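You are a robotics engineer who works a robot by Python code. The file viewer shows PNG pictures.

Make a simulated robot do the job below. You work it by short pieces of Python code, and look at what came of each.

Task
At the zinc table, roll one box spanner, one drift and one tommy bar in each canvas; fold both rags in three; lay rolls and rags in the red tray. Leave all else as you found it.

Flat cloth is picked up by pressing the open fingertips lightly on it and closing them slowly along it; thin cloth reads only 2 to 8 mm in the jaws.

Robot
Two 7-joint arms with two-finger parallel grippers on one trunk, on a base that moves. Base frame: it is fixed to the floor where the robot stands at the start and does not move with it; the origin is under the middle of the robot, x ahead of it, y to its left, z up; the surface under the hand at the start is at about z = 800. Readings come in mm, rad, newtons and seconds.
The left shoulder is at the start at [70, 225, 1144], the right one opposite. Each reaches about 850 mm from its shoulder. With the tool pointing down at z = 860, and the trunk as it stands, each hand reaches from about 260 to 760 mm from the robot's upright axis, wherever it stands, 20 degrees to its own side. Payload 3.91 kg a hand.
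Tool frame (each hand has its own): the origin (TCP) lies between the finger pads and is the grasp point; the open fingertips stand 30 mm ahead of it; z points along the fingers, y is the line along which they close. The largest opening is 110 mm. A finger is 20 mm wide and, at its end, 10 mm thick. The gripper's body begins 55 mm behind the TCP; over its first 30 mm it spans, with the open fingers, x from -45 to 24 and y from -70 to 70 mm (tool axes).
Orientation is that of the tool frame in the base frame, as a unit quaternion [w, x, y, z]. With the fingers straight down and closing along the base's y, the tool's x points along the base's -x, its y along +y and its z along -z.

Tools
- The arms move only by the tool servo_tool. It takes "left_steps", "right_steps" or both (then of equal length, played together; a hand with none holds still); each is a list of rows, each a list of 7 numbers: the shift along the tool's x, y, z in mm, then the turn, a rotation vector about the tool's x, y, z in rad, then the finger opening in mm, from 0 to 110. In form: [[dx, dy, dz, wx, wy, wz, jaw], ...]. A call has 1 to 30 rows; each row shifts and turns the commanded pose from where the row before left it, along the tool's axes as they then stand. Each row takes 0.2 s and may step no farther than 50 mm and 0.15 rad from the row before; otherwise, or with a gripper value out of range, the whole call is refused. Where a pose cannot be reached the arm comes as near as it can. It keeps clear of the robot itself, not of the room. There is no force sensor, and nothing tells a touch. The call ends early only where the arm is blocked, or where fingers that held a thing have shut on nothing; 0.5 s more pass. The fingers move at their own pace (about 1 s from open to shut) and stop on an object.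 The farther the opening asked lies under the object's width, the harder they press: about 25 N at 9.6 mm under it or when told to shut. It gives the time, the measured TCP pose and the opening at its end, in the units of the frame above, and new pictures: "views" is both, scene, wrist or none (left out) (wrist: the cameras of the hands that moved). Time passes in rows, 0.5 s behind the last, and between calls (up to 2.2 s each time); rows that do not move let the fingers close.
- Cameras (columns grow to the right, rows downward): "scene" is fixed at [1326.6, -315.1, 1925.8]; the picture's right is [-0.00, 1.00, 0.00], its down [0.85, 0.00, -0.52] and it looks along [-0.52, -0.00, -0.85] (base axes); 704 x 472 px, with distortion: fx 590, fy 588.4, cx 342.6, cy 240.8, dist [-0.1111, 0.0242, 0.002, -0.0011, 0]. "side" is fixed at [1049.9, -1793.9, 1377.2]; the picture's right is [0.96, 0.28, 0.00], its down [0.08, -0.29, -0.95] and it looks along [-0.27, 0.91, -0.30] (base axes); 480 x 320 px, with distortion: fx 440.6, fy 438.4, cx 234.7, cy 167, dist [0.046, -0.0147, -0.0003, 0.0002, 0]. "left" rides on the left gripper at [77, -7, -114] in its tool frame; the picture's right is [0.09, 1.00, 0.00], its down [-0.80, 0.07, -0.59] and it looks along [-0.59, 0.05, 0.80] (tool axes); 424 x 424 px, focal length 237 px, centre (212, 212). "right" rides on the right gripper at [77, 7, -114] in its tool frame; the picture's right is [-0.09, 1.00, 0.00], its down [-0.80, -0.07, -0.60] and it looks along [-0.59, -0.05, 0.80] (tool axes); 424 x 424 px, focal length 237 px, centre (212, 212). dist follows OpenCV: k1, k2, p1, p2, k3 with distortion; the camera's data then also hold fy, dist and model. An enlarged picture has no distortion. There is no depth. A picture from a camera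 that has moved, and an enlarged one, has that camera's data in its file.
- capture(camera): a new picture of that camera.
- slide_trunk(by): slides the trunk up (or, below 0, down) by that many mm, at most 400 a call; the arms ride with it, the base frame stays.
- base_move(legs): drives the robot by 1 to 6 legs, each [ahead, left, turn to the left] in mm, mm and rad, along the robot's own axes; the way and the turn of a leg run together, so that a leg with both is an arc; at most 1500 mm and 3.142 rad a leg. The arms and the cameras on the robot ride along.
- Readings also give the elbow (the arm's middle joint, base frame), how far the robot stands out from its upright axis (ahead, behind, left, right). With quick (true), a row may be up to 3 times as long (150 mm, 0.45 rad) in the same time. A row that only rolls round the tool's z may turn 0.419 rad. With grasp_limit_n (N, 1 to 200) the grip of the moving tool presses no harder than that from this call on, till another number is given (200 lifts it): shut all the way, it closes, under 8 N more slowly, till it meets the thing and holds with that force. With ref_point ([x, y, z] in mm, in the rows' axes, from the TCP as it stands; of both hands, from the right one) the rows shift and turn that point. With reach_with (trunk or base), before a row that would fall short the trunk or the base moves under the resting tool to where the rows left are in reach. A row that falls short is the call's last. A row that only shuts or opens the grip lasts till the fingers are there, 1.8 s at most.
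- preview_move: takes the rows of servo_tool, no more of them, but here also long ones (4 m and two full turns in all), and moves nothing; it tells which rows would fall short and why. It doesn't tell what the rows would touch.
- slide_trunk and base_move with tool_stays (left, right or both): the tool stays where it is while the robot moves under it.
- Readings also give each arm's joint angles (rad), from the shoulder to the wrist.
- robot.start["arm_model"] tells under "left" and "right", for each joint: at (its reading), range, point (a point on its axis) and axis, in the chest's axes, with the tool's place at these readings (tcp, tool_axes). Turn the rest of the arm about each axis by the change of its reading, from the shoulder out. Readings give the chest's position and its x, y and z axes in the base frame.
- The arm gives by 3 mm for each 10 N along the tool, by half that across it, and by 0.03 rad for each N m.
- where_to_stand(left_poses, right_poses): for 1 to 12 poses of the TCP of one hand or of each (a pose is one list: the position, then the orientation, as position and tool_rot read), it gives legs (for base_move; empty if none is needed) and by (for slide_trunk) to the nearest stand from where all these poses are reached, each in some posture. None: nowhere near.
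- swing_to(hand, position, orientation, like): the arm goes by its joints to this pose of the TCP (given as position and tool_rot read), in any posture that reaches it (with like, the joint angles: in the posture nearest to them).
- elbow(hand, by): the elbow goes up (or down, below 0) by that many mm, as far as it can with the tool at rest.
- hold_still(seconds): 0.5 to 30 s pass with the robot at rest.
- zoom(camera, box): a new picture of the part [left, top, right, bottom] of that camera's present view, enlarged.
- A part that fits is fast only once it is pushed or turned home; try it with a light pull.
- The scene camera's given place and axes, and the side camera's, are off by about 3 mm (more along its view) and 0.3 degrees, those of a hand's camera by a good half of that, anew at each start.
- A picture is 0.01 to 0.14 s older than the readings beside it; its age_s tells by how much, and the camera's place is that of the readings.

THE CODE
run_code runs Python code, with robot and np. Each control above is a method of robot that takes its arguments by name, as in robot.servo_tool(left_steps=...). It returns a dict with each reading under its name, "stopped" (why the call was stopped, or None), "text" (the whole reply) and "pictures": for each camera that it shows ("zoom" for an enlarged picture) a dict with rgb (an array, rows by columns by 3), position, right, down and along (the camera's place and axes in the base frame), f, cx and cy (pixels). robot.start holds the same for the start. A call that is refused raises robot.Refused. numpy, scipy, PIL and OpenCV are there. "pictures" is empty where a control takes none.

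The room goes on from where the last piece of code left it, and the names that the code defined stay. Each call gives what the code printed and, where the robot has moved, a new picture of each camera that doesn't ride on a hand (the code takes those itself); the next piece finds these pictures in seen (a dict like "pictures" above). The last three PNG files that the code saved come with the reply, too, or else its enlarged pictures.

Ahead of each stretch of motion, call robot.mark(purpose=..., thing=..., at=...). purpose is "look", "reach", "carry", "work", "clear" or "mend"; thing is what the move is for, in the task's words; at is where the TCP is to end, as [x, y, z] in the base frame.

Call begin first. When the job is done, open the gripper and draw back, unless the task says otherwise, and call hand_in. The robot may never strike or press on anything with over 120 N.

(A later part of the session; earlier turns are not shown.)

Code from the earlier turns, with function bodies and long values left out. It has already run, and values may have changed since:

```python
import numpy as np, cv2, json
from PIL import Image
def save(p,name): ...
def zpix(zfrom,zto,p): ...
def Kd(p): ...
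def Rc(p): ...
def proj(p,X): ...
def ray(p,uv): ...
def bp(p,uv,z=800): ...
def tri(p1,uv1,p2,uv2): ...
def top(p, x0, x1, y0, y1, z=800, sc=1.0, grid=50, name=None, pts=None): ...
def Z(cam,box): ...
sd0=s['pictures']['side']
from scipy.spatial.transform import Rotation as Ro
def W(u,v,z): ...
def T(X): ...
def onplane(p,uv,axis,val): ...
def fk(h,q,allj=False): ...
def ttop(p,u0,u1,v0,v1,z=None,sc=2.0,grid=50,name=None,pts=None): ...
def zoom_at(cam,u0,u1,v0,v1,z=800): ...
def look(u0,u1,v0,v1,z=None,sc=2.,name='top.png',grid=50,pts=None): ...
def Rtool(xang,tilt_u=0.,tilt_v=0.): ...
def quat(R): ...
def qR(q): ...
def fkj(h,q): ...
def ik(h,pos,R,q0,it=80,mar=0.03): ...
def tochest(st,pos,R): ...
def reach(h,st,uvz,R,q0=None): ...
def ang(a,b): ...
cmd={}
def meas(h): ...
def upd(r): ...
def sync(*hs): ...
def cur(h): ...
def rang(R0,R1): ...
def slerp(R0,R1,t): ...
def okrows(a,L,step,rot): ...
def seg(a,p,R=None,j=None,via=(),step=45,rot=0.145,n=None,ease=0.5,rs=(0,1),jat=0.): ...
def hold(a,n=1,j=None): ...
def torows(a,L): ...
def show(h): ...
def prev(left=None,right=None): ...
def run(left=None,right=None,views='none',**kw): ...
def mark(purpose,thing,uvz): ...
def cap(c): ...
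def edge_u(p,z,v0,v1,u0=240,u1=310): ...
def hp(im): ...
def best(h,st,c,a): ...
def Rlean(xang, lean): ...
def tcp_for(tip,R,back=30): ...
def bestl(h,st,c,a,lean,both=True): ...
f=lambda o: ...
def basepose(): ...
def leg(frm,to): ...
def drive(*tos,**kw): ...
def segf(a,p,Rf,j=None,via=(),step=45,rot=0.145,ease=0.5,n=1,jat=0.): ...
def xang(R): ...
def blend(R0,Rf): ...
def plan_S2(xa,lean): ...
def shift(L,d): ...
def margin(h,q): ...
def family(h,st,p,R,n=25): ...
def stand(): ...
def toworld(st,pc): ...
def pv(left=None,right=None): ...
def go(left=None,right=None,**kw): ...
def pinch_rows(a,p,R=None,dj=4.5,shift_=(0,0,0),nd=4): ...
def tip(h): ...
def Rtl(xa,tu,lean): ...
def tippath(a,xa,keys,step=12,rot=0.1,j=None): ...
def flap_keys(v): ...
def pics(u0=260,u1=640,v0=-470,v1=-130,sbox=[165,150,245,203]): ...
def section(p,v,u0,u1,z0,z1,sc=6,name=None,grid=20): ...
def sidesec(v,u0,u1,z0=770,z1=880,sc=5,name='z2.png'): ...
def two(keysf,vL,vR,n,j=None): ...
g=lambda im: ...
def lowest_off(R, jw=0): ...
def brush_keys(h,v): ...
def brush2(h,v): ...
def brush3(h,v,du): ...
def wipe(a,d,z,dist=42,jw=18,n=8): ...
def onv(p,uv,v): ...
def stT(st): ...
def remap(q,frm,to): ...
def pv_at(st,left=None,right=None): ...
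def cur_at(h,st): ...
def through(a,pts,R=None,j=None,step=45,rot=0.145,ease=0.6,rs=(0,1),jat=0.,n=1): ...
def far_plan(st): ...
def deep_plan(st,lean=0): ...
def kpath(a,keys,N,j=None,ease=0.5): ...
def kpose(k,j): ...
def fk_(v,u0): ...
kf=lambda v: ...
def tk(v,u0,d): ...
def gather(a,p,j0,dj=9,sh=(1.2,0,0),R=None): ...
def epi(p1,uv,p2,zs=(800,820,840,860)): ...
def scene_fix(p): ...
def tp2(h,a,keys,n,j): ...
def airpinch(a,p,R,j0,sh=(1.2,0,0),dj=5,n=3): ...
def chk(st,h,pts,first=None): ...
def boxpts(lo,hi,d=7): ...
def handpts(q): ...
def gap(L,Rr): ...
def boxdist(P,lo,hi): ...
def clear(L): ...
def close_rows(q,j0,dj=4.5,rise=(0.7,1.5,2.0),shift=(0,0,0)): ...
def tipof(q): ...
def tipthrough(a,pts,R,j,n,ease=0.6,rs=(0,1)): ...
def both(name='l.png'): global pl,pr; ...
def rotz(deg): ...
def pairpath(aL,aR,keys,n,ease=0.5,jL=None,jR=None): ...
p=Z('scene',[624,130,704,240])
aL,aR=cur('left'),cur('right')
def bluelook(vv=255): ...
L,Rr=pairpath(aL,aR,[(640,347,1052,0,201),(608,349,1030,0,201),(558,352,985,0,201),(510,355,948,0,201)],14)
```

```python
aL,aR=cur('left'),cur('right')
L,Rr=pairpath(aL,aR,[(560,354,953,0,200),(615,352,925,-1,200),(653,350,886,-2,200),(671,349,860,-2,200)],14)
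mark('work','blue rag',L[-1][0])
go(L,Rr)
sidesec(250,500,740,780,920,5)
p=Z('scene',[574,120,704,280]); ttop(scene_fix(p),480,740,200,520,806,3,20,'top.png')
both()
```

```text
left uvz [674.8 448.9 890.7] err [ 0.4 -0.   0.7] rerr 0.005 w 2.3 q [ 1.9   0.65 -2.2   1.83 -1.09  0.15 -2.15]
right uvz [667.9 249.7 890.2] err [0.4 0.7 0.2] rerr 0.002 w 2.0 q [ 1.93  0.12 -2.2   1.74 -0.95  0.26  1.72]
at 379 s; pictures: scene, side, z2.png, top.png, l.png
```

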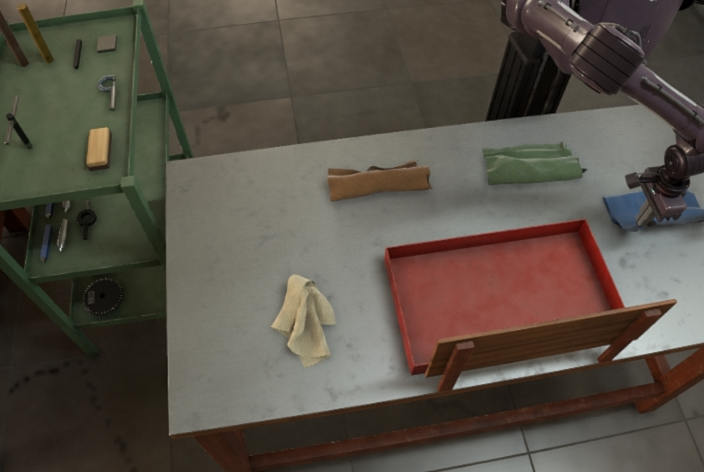

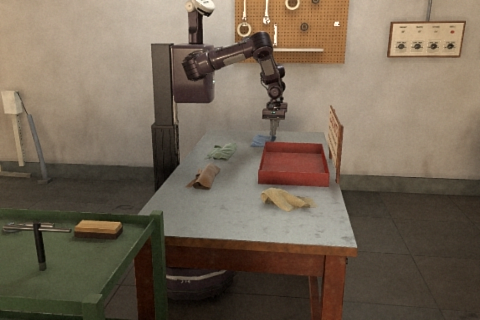

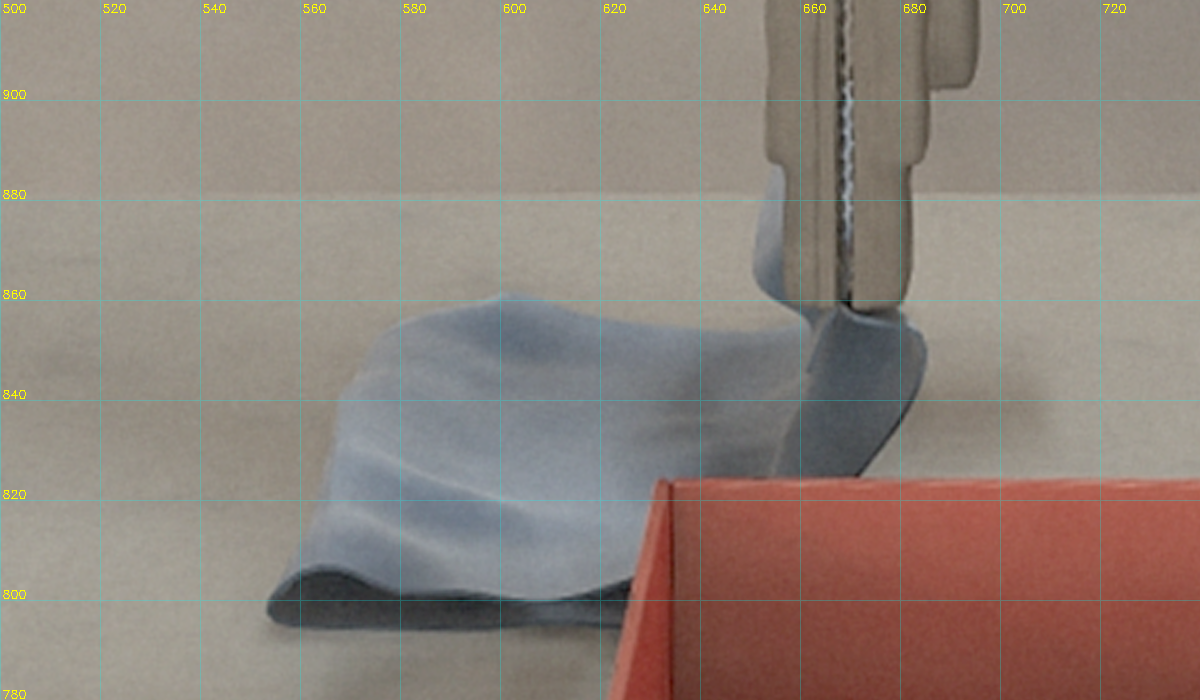

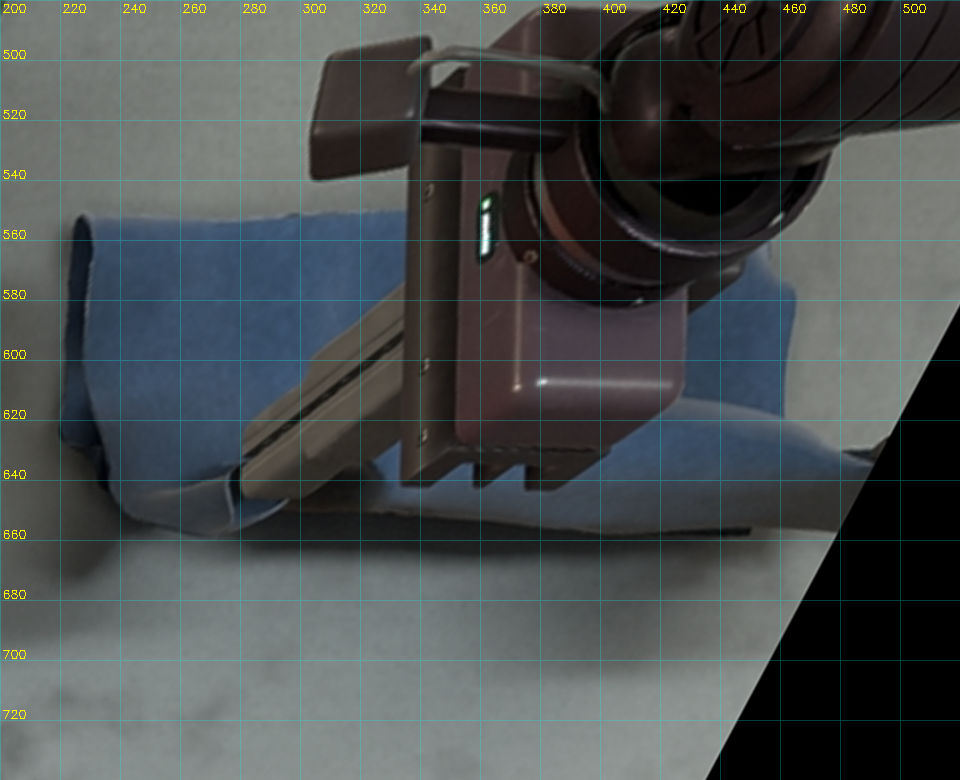

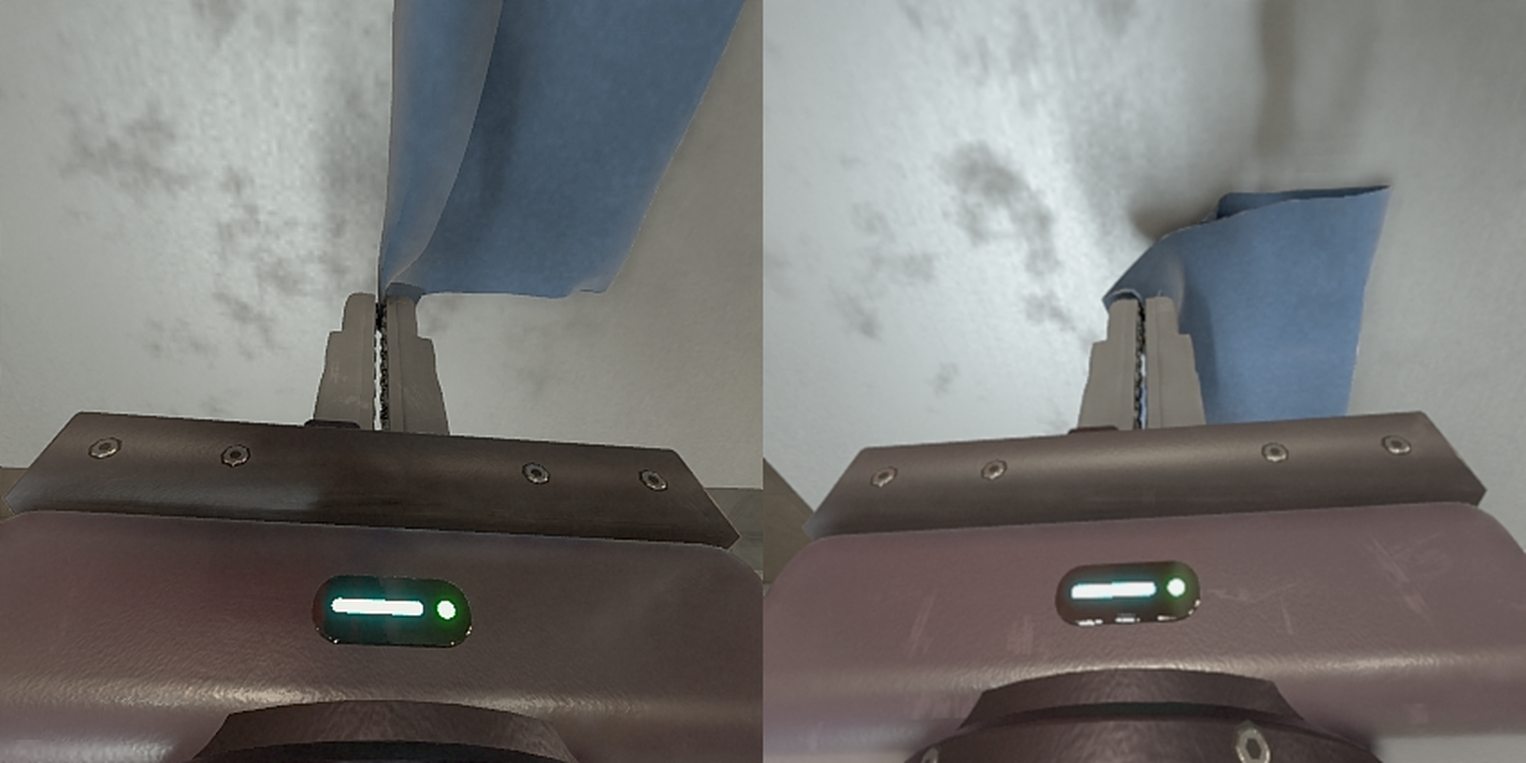

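```python
aL,aR=cur('left'),cur('right')
L,Rr=pairpath(aL,aR,[(648,348,864,0,200),(622,347,851,0.5,200),(602,346,829,1,200),(594,346,814,1,200)],12)
mark('work','blue rag',L[-1][0])
go(L,Rr)
sidesec(250,500,740,780,920,5)
p=Z('scene',[574,120,704,280]); ttop(scene_fix(p),480,740,200,520,808,3,20,'top.png')
both()
```

```text
left uvz [596.4 445.9 844.8] err [ 0.7 -0.   0.8] rerr 0.004 w 2.3 q [ 1.74  0.8  -2.15  2.05 -1.1  -0.1  -2.07]
right uvz [593.  246.9 844.9] err [0.7 0.9 0.9] rerr 0.003 w 2.0 q [ 1.84  0.09 -2.21  1.9  -0.91  0.07  1.87]
at 382 s; pictures: scene, side, z2.png, top.png, l.png
```

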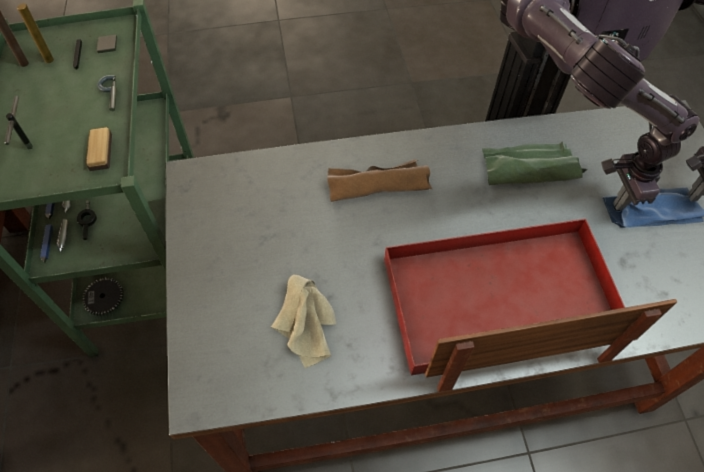

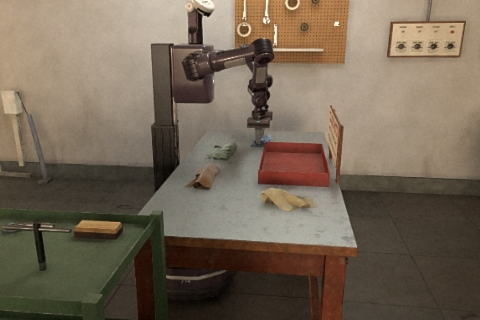

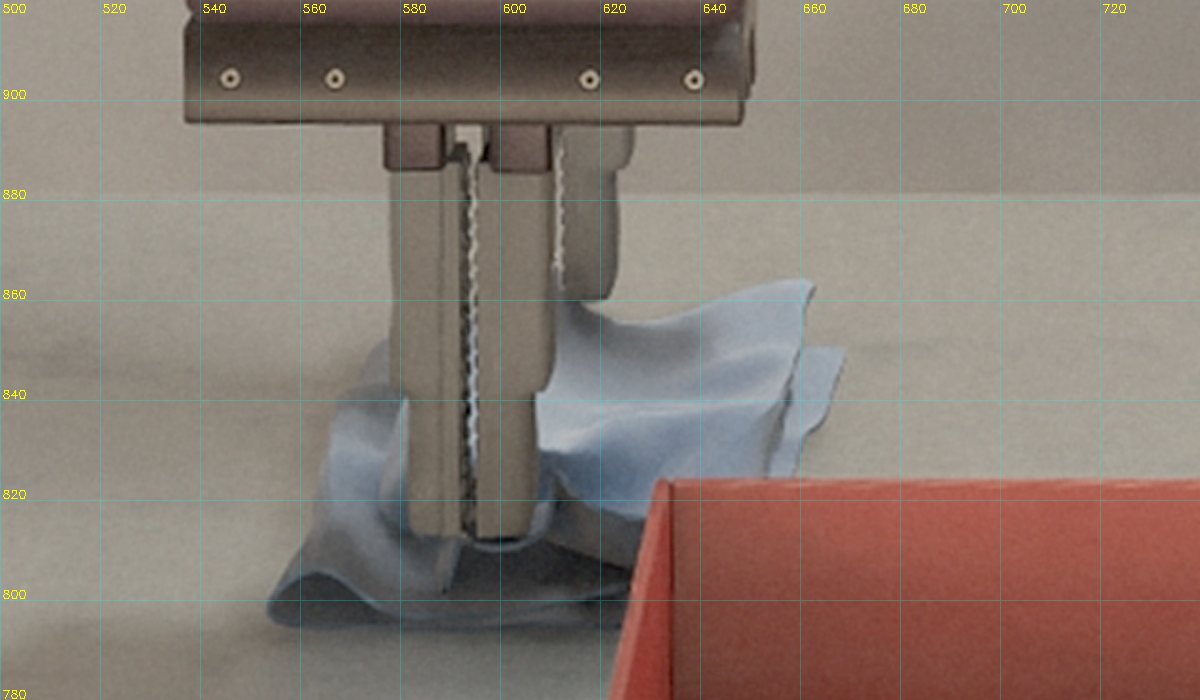

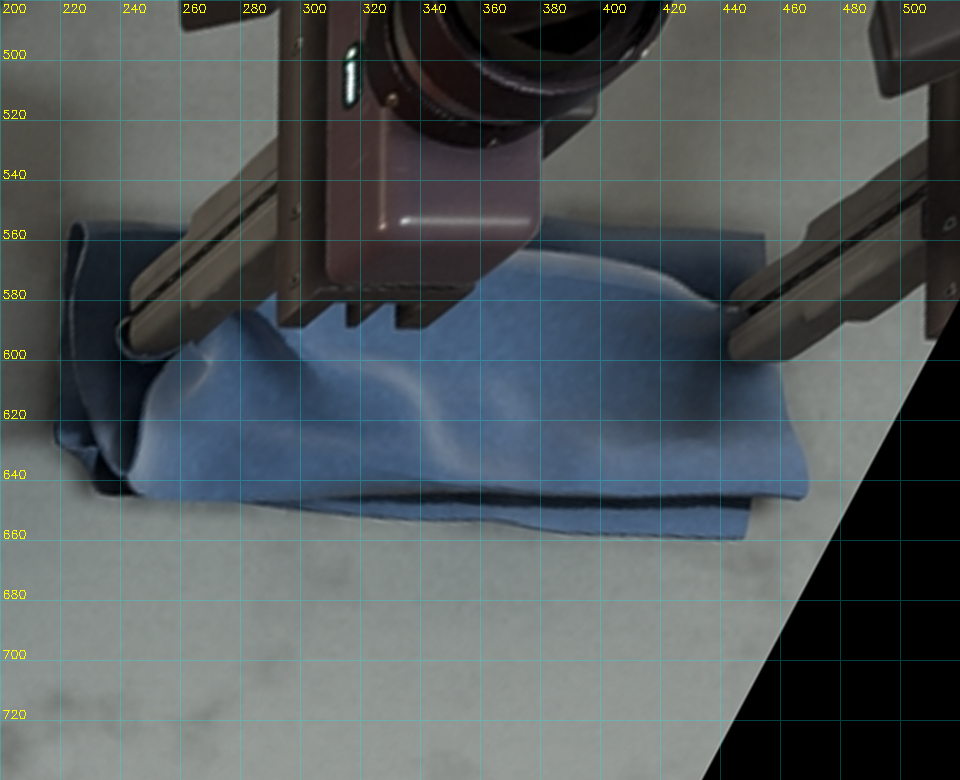

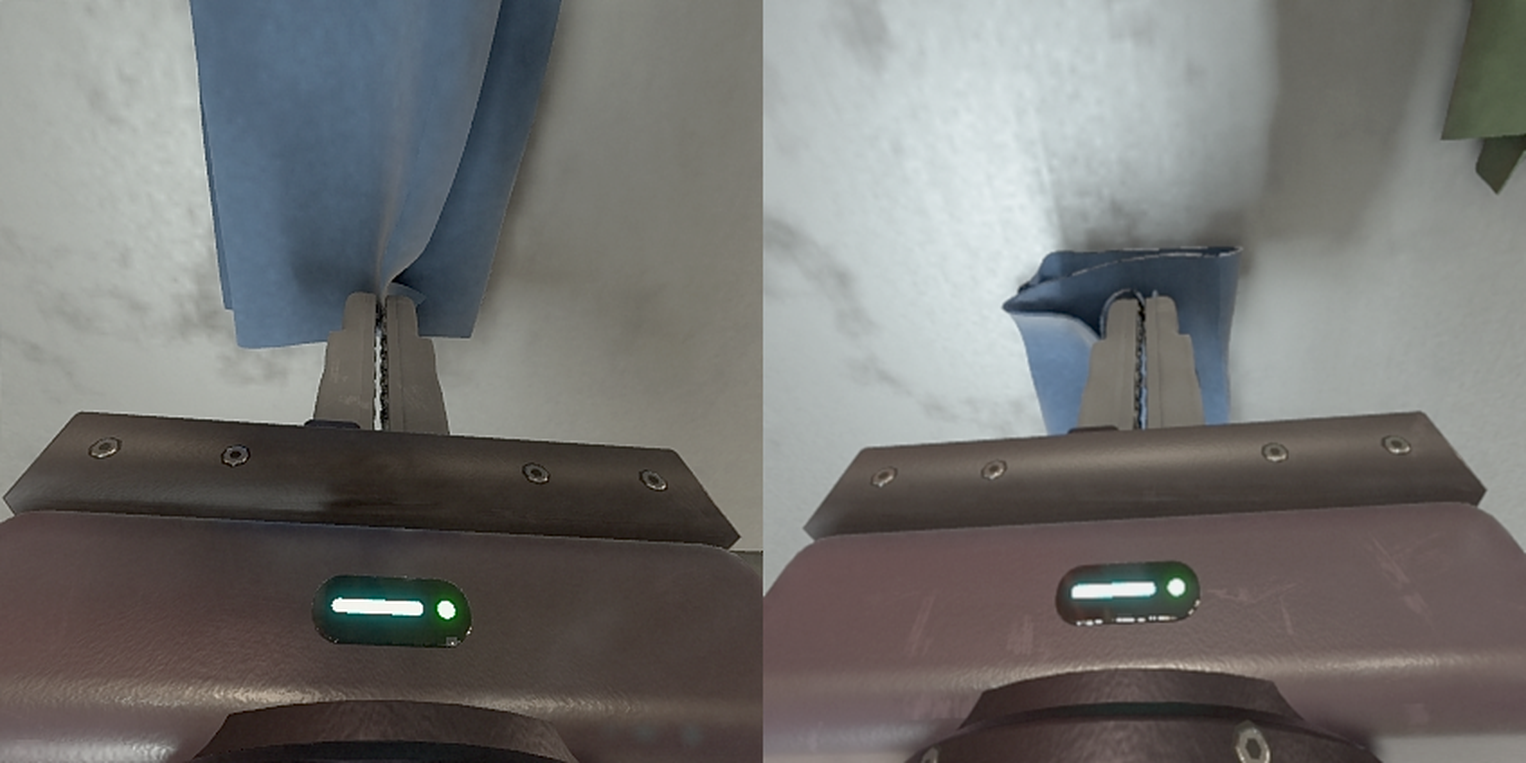

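```python
aL,aR=cur('left'),cur('right')
def rel(a): 
    L=[(a[0]+np.array(d,float),a[1],j) for d,j in (((-3,0,1),10),((-8,0,2),20),((-13,0,3),30),((-17,0,6),36),((-21,0,14),36),((-24,0,30),36),((-24,0,55),36))]
    return L
L,Rr=rel(aL),rel(aR)
mark('clear','blue rag',L[-1][0])
go(L,Rr)
sidesec(250,500,740,780,920,5)
p=Z('scene',[574,120,704,280]); ttop(scene_fix(p),480,740,200,520,808,3,20,'top.png')
both()
```

```text
left uvz [572.4 447.1 899.1] err [0.7 1.1 0.1] rerr 0.003 w 36.0 q [ 1.86  0.88 -2.09  2.21 -1.22 -0.03 -1.98]
right uvz [569.2 246.4 899.7] err [0.9 0.4 0.7] rerr 0.004 w 36.1 q [ 1.96  0.14 -2.1   2.04 -0.99  0.13  1.96]
at 384 s; pictures: scene, side, z2.png, top.png, l.png
```

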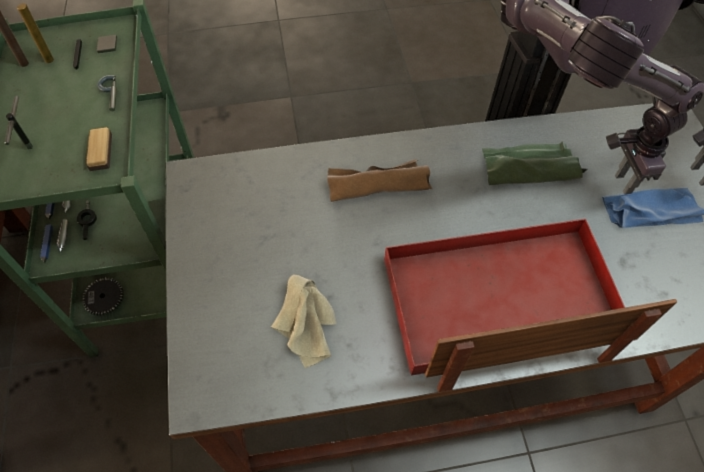

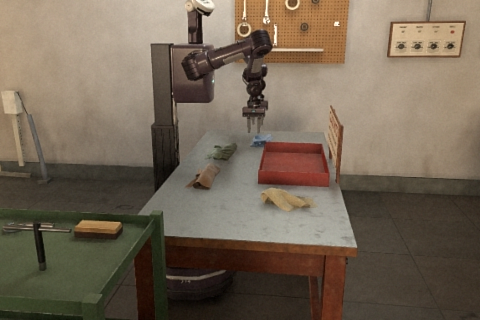

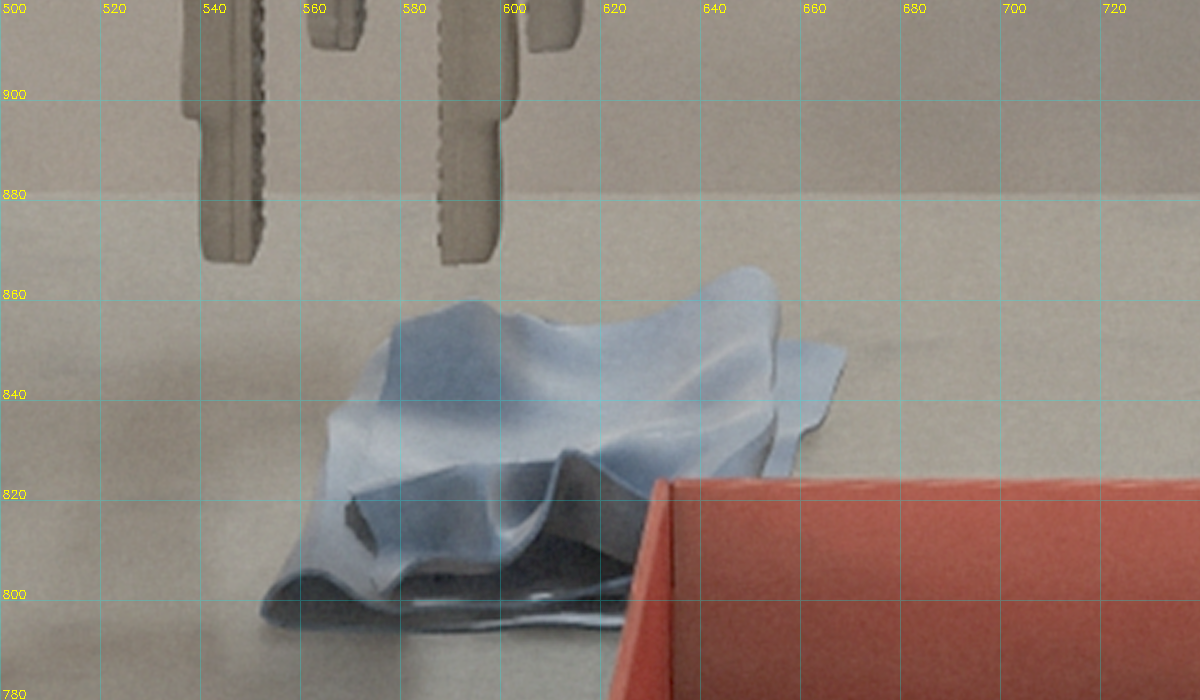

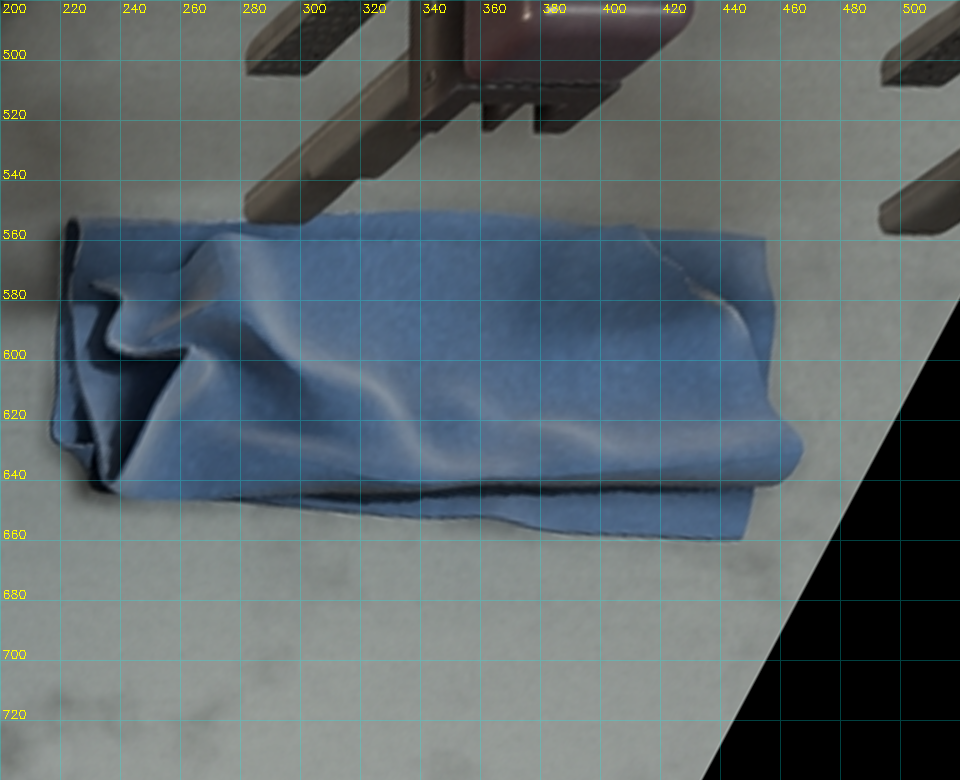

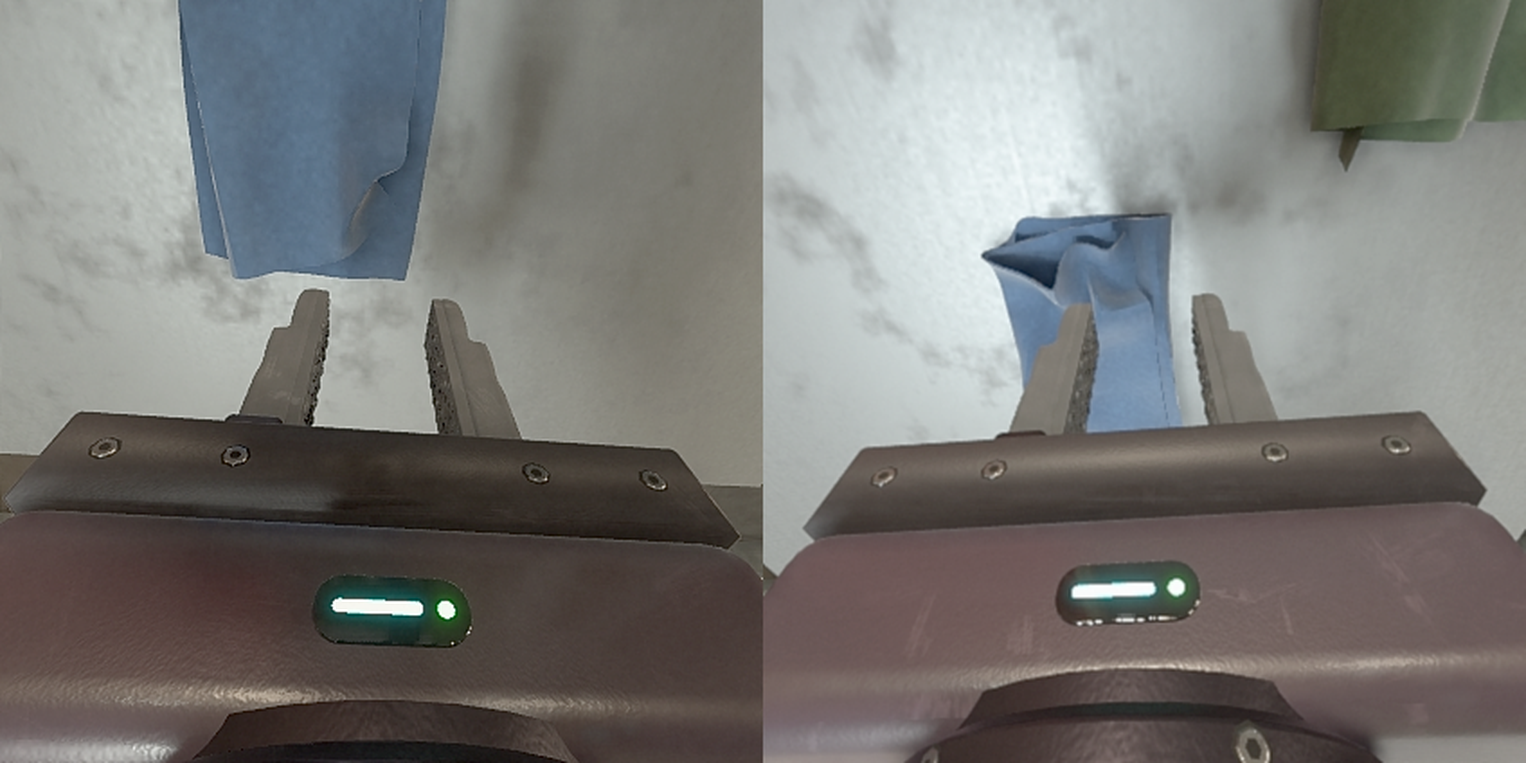

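```python
p=Z('scene',[255,268,365,372]); Image.fromarray(p['rgb']).resize((p['rgb'].shape[1]*2,p['rgb'].shape[0]*2),Image.LANCZOS).save('z1.png'); ysc=scene_fix(p)
ttop(ysc,630,880,-620,-430,805,4.5,20,'top.png')
c=proj(sd0,[W(u,v,z) for u in (630,880) for v in (-610,-450) for z in (795,860)]); ysd=Z('side',[c[:,0].min(),c[:,1].min(),c[:,0].max()+1,c[:,1].max()+1])
Image.fromarray(ysd['rgb']).resize((ysd['rgb'].shape[1]*3,ysd['rgb'].shape[0]*3),Image.LANCZOS).save('z2.png'); print(p['rgb'].shape,ysd['rgb'].shape)
```

```text
(474, 704, 3) (320, 480, 3)
at 384 s; pictures: z1.png, top.png, z2.png
```

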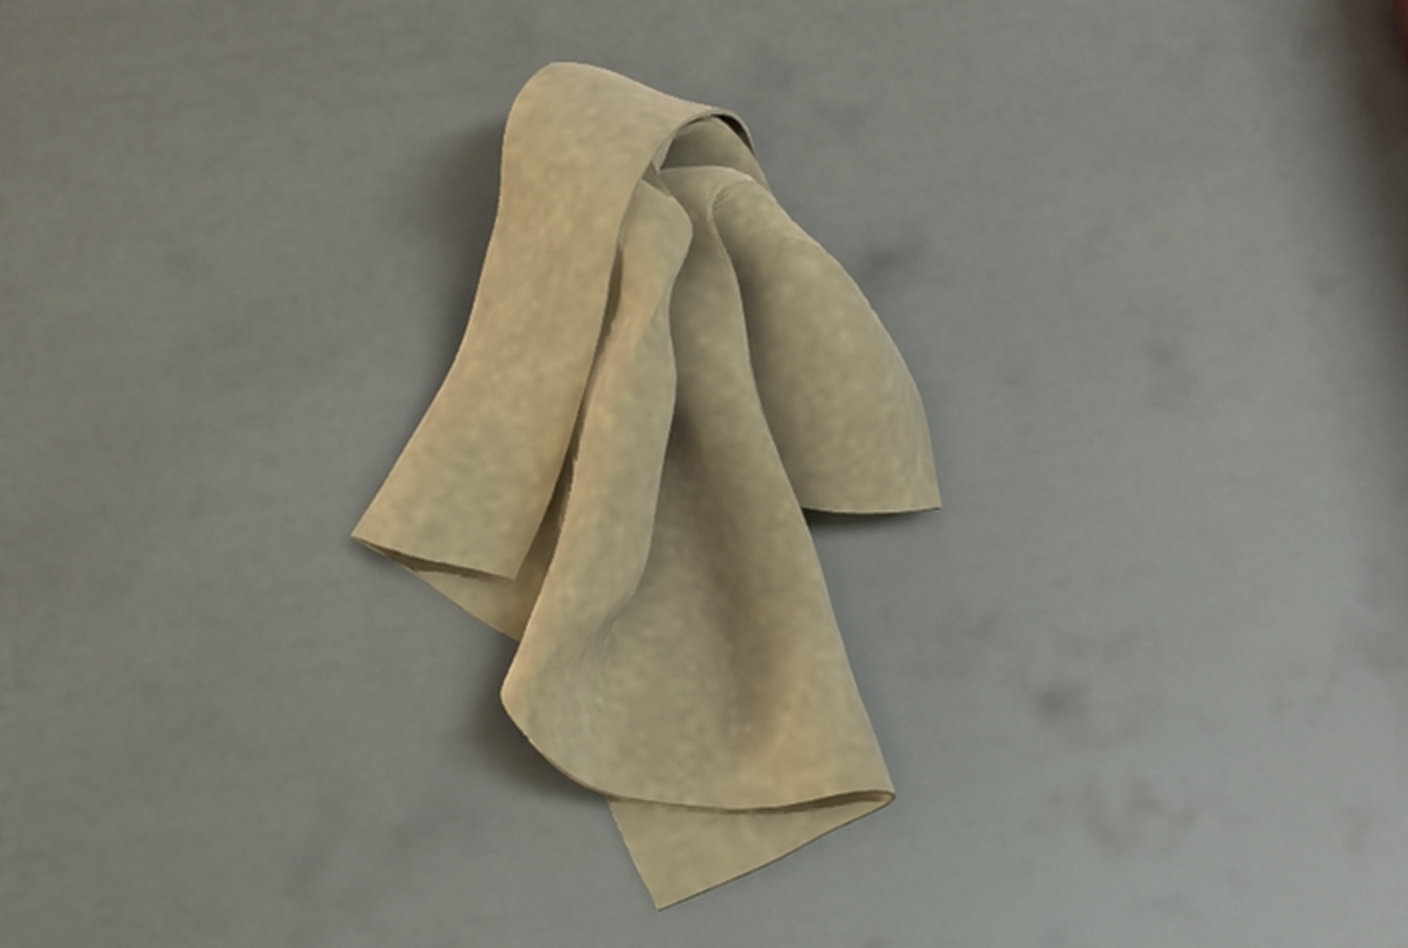

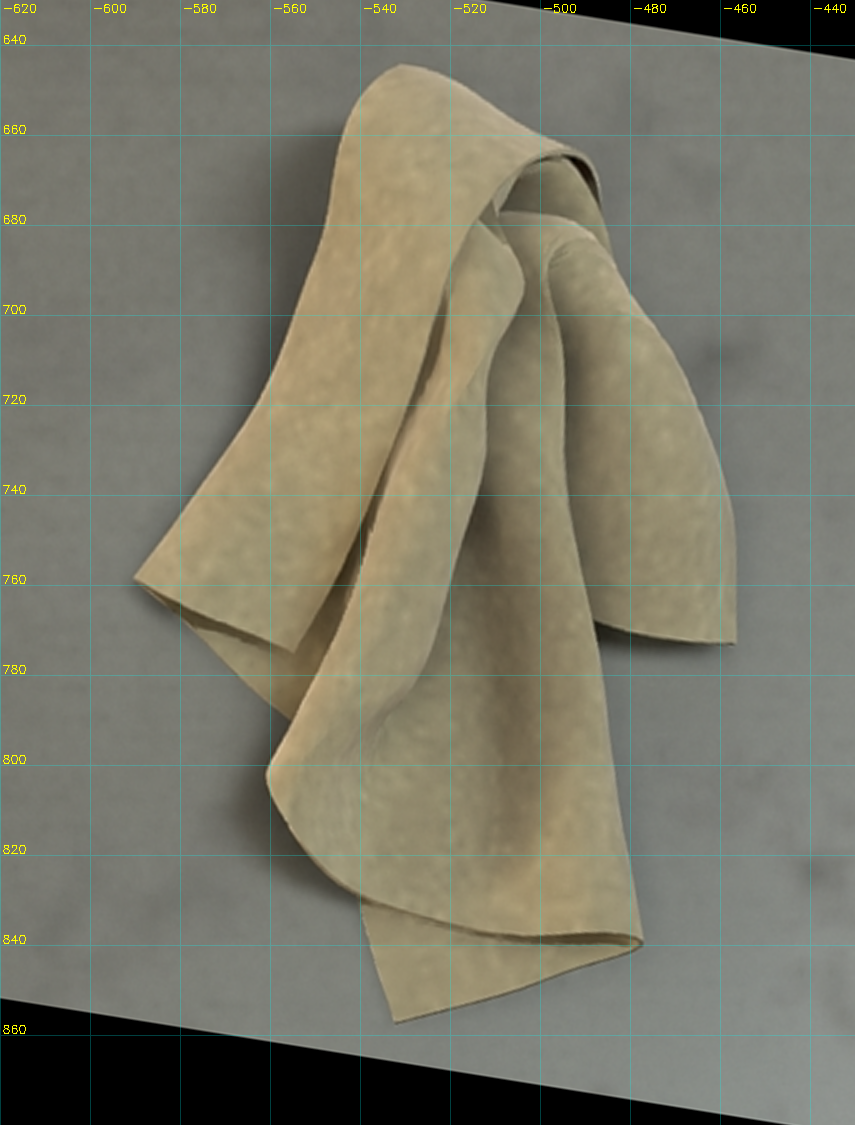

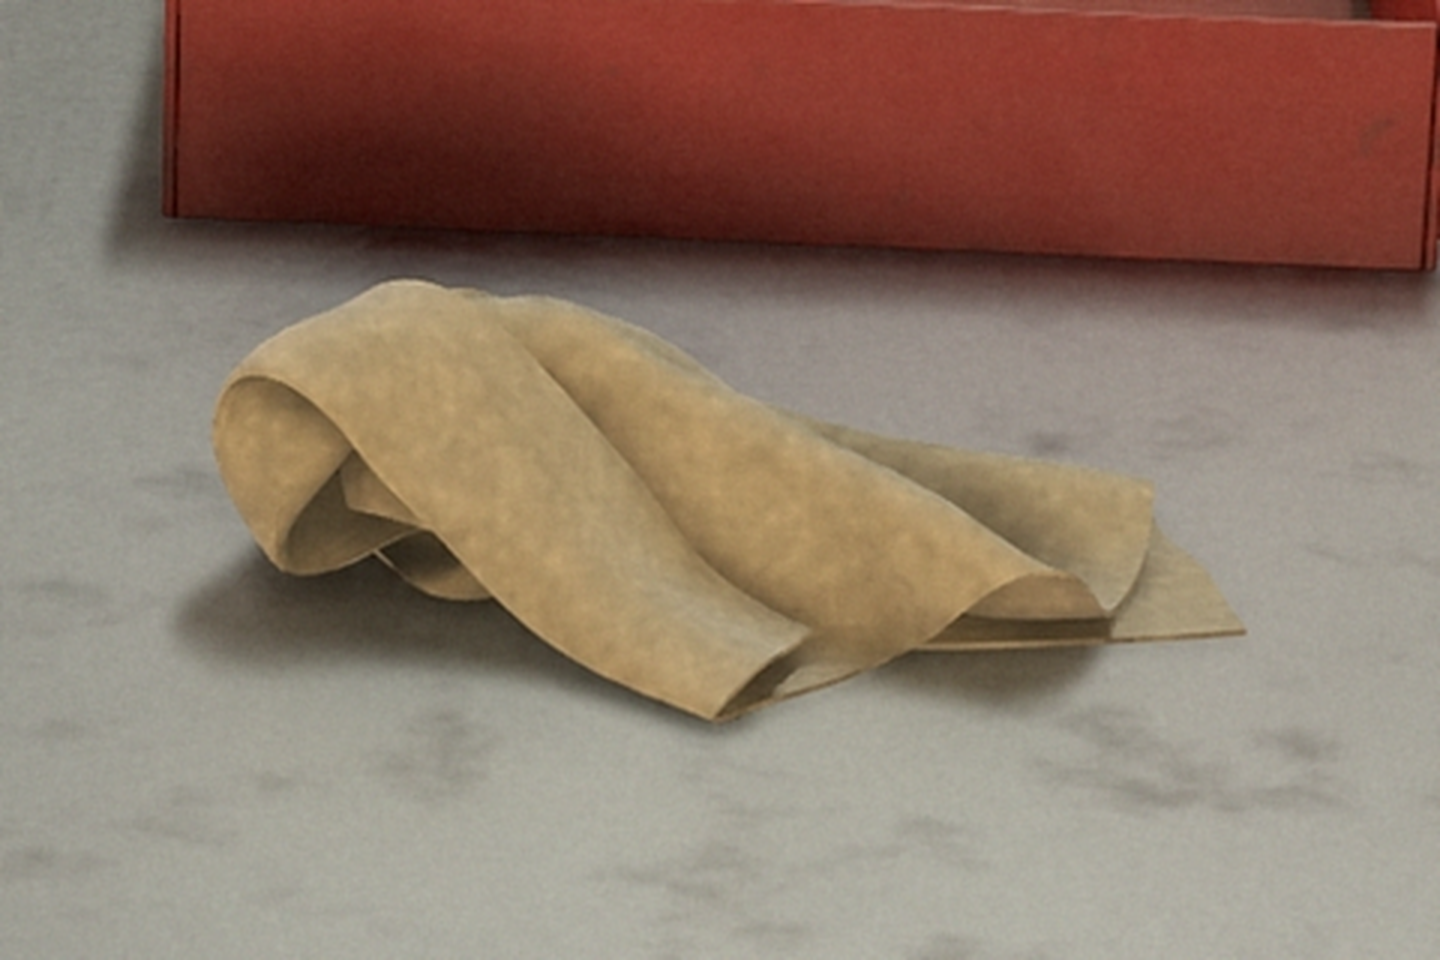

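```python
stY=(238,-413,-14,72); s0=stand()
tL=(tcp_for((740,-415,950),Rtool(5,16)),Rtool(5,16),34); tR=(tcp_for((730,-640,950),Rtool(-20,16)),Rtool(-20,16),34)
qL,qR=remap(tL,stY,s0),remap(tR,stY,s0); print(qL[0].round(),qR[0].round())
aL,aR=cur('left'),cur('right')
L=seg(aL,qL[0],qL[1],34,via=[aL[0]+[0,-10,70]],step=35,n=13); Rr=seg(aR,qR[0],qR[1],34,via=[aR[0]+[0,-20,70]],step=35,n=13)
print(len(L),len(Rr),gap(L,Rr),clear(Rr),pv(L,Rr))
# sweep during the drive
sw=[tuple(np.array(s0)*(1-t)+np.array(stY)*t) for t in np.linspace(0,1,12)]
print(clear([remap(qL,s0,s) for s in sw]),clear([remap(qR,s0,s) for s in sw]))
def chk2(h,a0,pts):
    out=[]
    base_=(L if h=='left' else Rr)
    pre=[remap(q,s0,stY) for q in base_]
    for p_,R_ in pts:
        Lq=pre+seg(pre[-1],p_,R_)
        t=pv_at(stY,Lq if h=='left' else None,Lq if h=='right' else None)
        out.append('ok' if 'every row' in t else t[t.find('(')+1:][:70])
    return out
print(chk2('left',None,(((845,-515,830),Rtool(18)),((765,-470,830),Rtool(100)),((765,-470,830),Rtool(-80)),((540,-420,830),Rtool(-90)),((540,-420,980),Rtool(-90)),((680,-420,1110),Rtool(-90)))))
print(chk2('right',None,(((760,-575,830),Rtool(-30)),((845,-515,830),Rtl(18,0,10)),((540,-630,830),Rtool(-90)),((540,-630,980),Rtool(-90)),((680,-630,1110),Rtool(-90)))))
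```

```text
[697. 382. 978.] [763. 166. 978.]
15 13 [50, 50, 50, 48, 45, 46, 53, 65, 81, 84, 81, 82, 87, 80, 70] {'sign': 96, 'near': 85, 'far': 158, 'lw': 85, 'rw': 444} every row is in reach
{'sign': 127, 'near': 106, 'far': 184, 'lw': 88, 'rw': 88} {'sign': 96, 'near': 128, 'far': 158, 'lw': 86, 'rw': 89}
['ok', 'ok', 'ok', 'row 26: the arm would meet the other arm; short by 17.0 mm and 0.14 ra', 'row 22: the arm would meet the other arm; short by 10.0 mm and 0.07 ra', 'ok']
['ok', 'ok', 'ok', 'ok', 'ok']
at 384 s; pictures: scene, side
```

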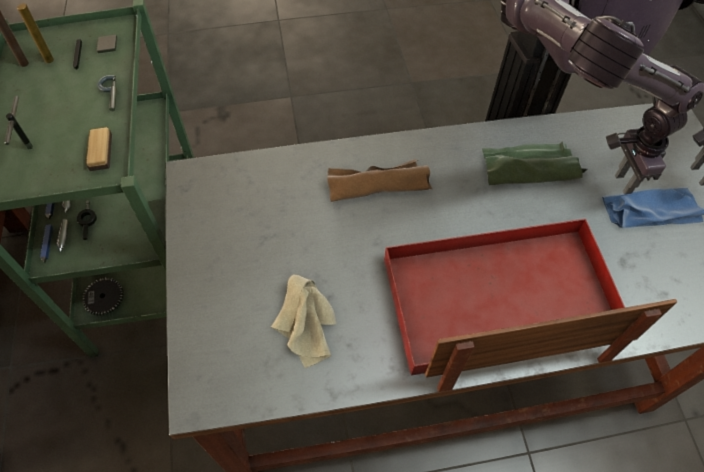

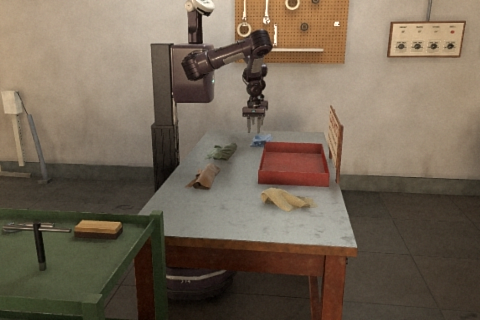

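```python
L=seg(aL,qL[0],qL[1],34,via=[aL[0]+[0,-10,70]],step=35,n=15); Rr=seg(aR,qR[0],qR[1],34,via=[aR[0]+[0,-20,70]],step=35,n=15)
mark('reach','yellow rag',tL[0])
go(L,Rr)
drive((236,-411,-14))
both()
```

```text
Traceback (most recent call last):
  File "code30", line 12, in go
    return run(left,right,**kw)
  File "code10", line 64, in run
    for h in D: show(h)
                ~~~~^^^
  File "code10", line 43, in show
    p,R=meas(h); print(h,'uvz',p.round(1),'err',(p-cmd[h][0]).round(1),'rerr %.3f'%rang(R,cmd[h][1]),'w',last[h+'_width'],'q',np.round(last[h+'_joint angles'],2))
        ~~~~^^^
  File "code10", line 4, in meas
    def meas(h): return T(last[h+'_position']),qR(last[h+'_tool_rot'])
                                               ~~^^^^^^^^^^^^^^^^^^^^^
TypeError: 'tuple' object is not callable
at 388 s; pictures: scene, side
```

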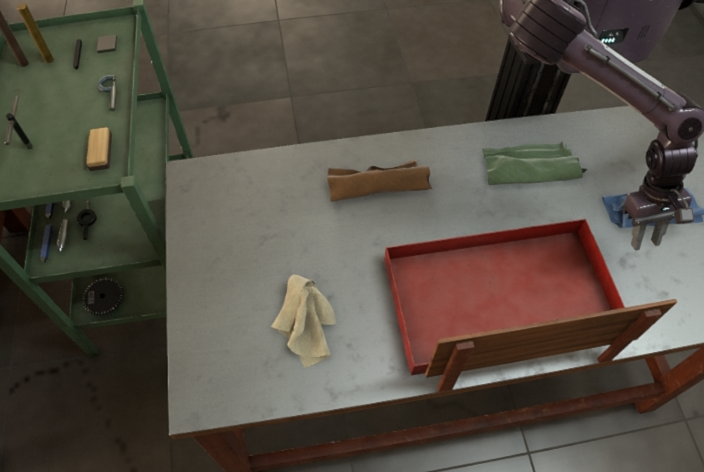

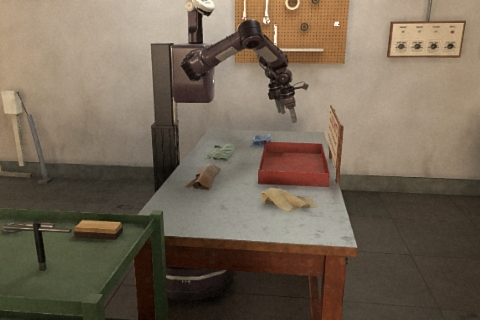

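```python
def qR(q_): return Ro.from_quat([q_[1],q_[2],q_[3],q_[0]]).as_matrix()
show('left'); show('right')
assert np.linalg.norm(meas('left')[0]-cmd['left'][0])<4 and rang(meas('left')[1],cmd['left'][1])<0.03
drive((236,-411,-14))
both()
```

```text
left uvz [697.2 381.4 978.9] err [ 0.2 -0.3  0.7] rerr 0.002 w 33.0 q [ 2.    0.52 -2.    1.96 -1.26 -0.02  0.16]
right uvz [764.2 166.5 979.2] err [0.9 0.1 1. ] rerr 0.003 w 33.1 q [ 2.14  0.45 -2.24  1.84 -0.92  0.14 -0.11]
base (np.float64(233.1), np.float64(-412.2), np.float64(-14.84)) None
left uvz [ 728.6 -415.6  978.7] err [0. 0. 0.] rerr 0.000 w 33.0 q [ 2.    0.52 -2.    1.96 -1.26 -0.02  0.16]
right uvz [ 716.1 -640.3  979.4] err [0. 0. 0.] rerr 0.000 w 33.1 q [ 2.14  0.45 -2.24  1.84 -0.92  0.14 -0.11]
at 392 s; pictures: scene, side, l.png
```

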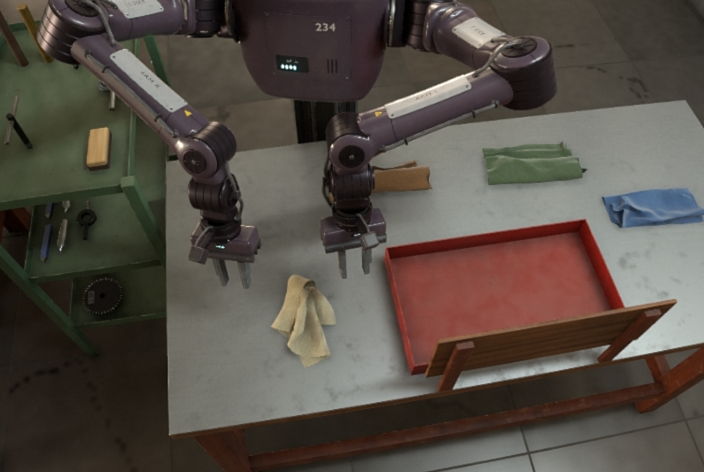

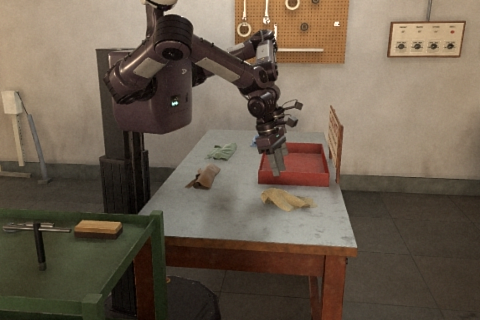

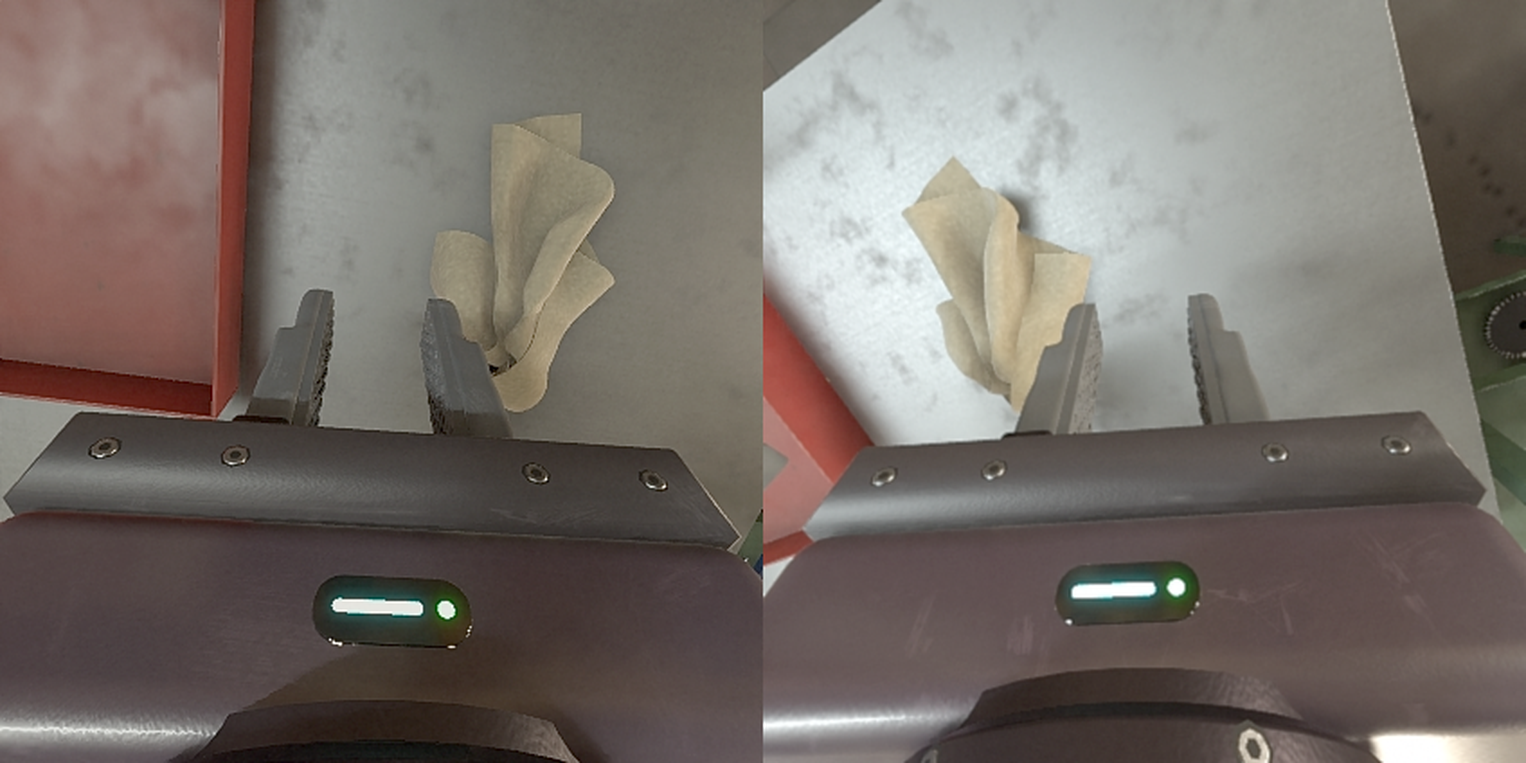

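```python
def zz(cam,box,name,k=2.2,br=True):
    z_=Z(cam,box); im=g(z_['rgb']) if br else z_['rgb']
    Image.fromarray(im).resize((int(im.shape[1]*k),int(im.shape[0]*k)),Image.LANCZOS).save(name); return z_
yl=zz('left',[228,118,338,228],'z1.png',br=False)
yr=zz('right',[85,115,195,225],'z2.png',br=False)
c=proj(sd0,[W(u,v,z_) for u in (720,810) for v in (-600,-550) for z_ in (797,830)]); ys=zz('side',[c[:,0].min(),c[:,1].min(),c[:,0].max()+1,c[:,1].max()+1],'z3.png',2.2,False)
```

```text
at 392 s; pictures: z1.png, z2.png, z3.png
```

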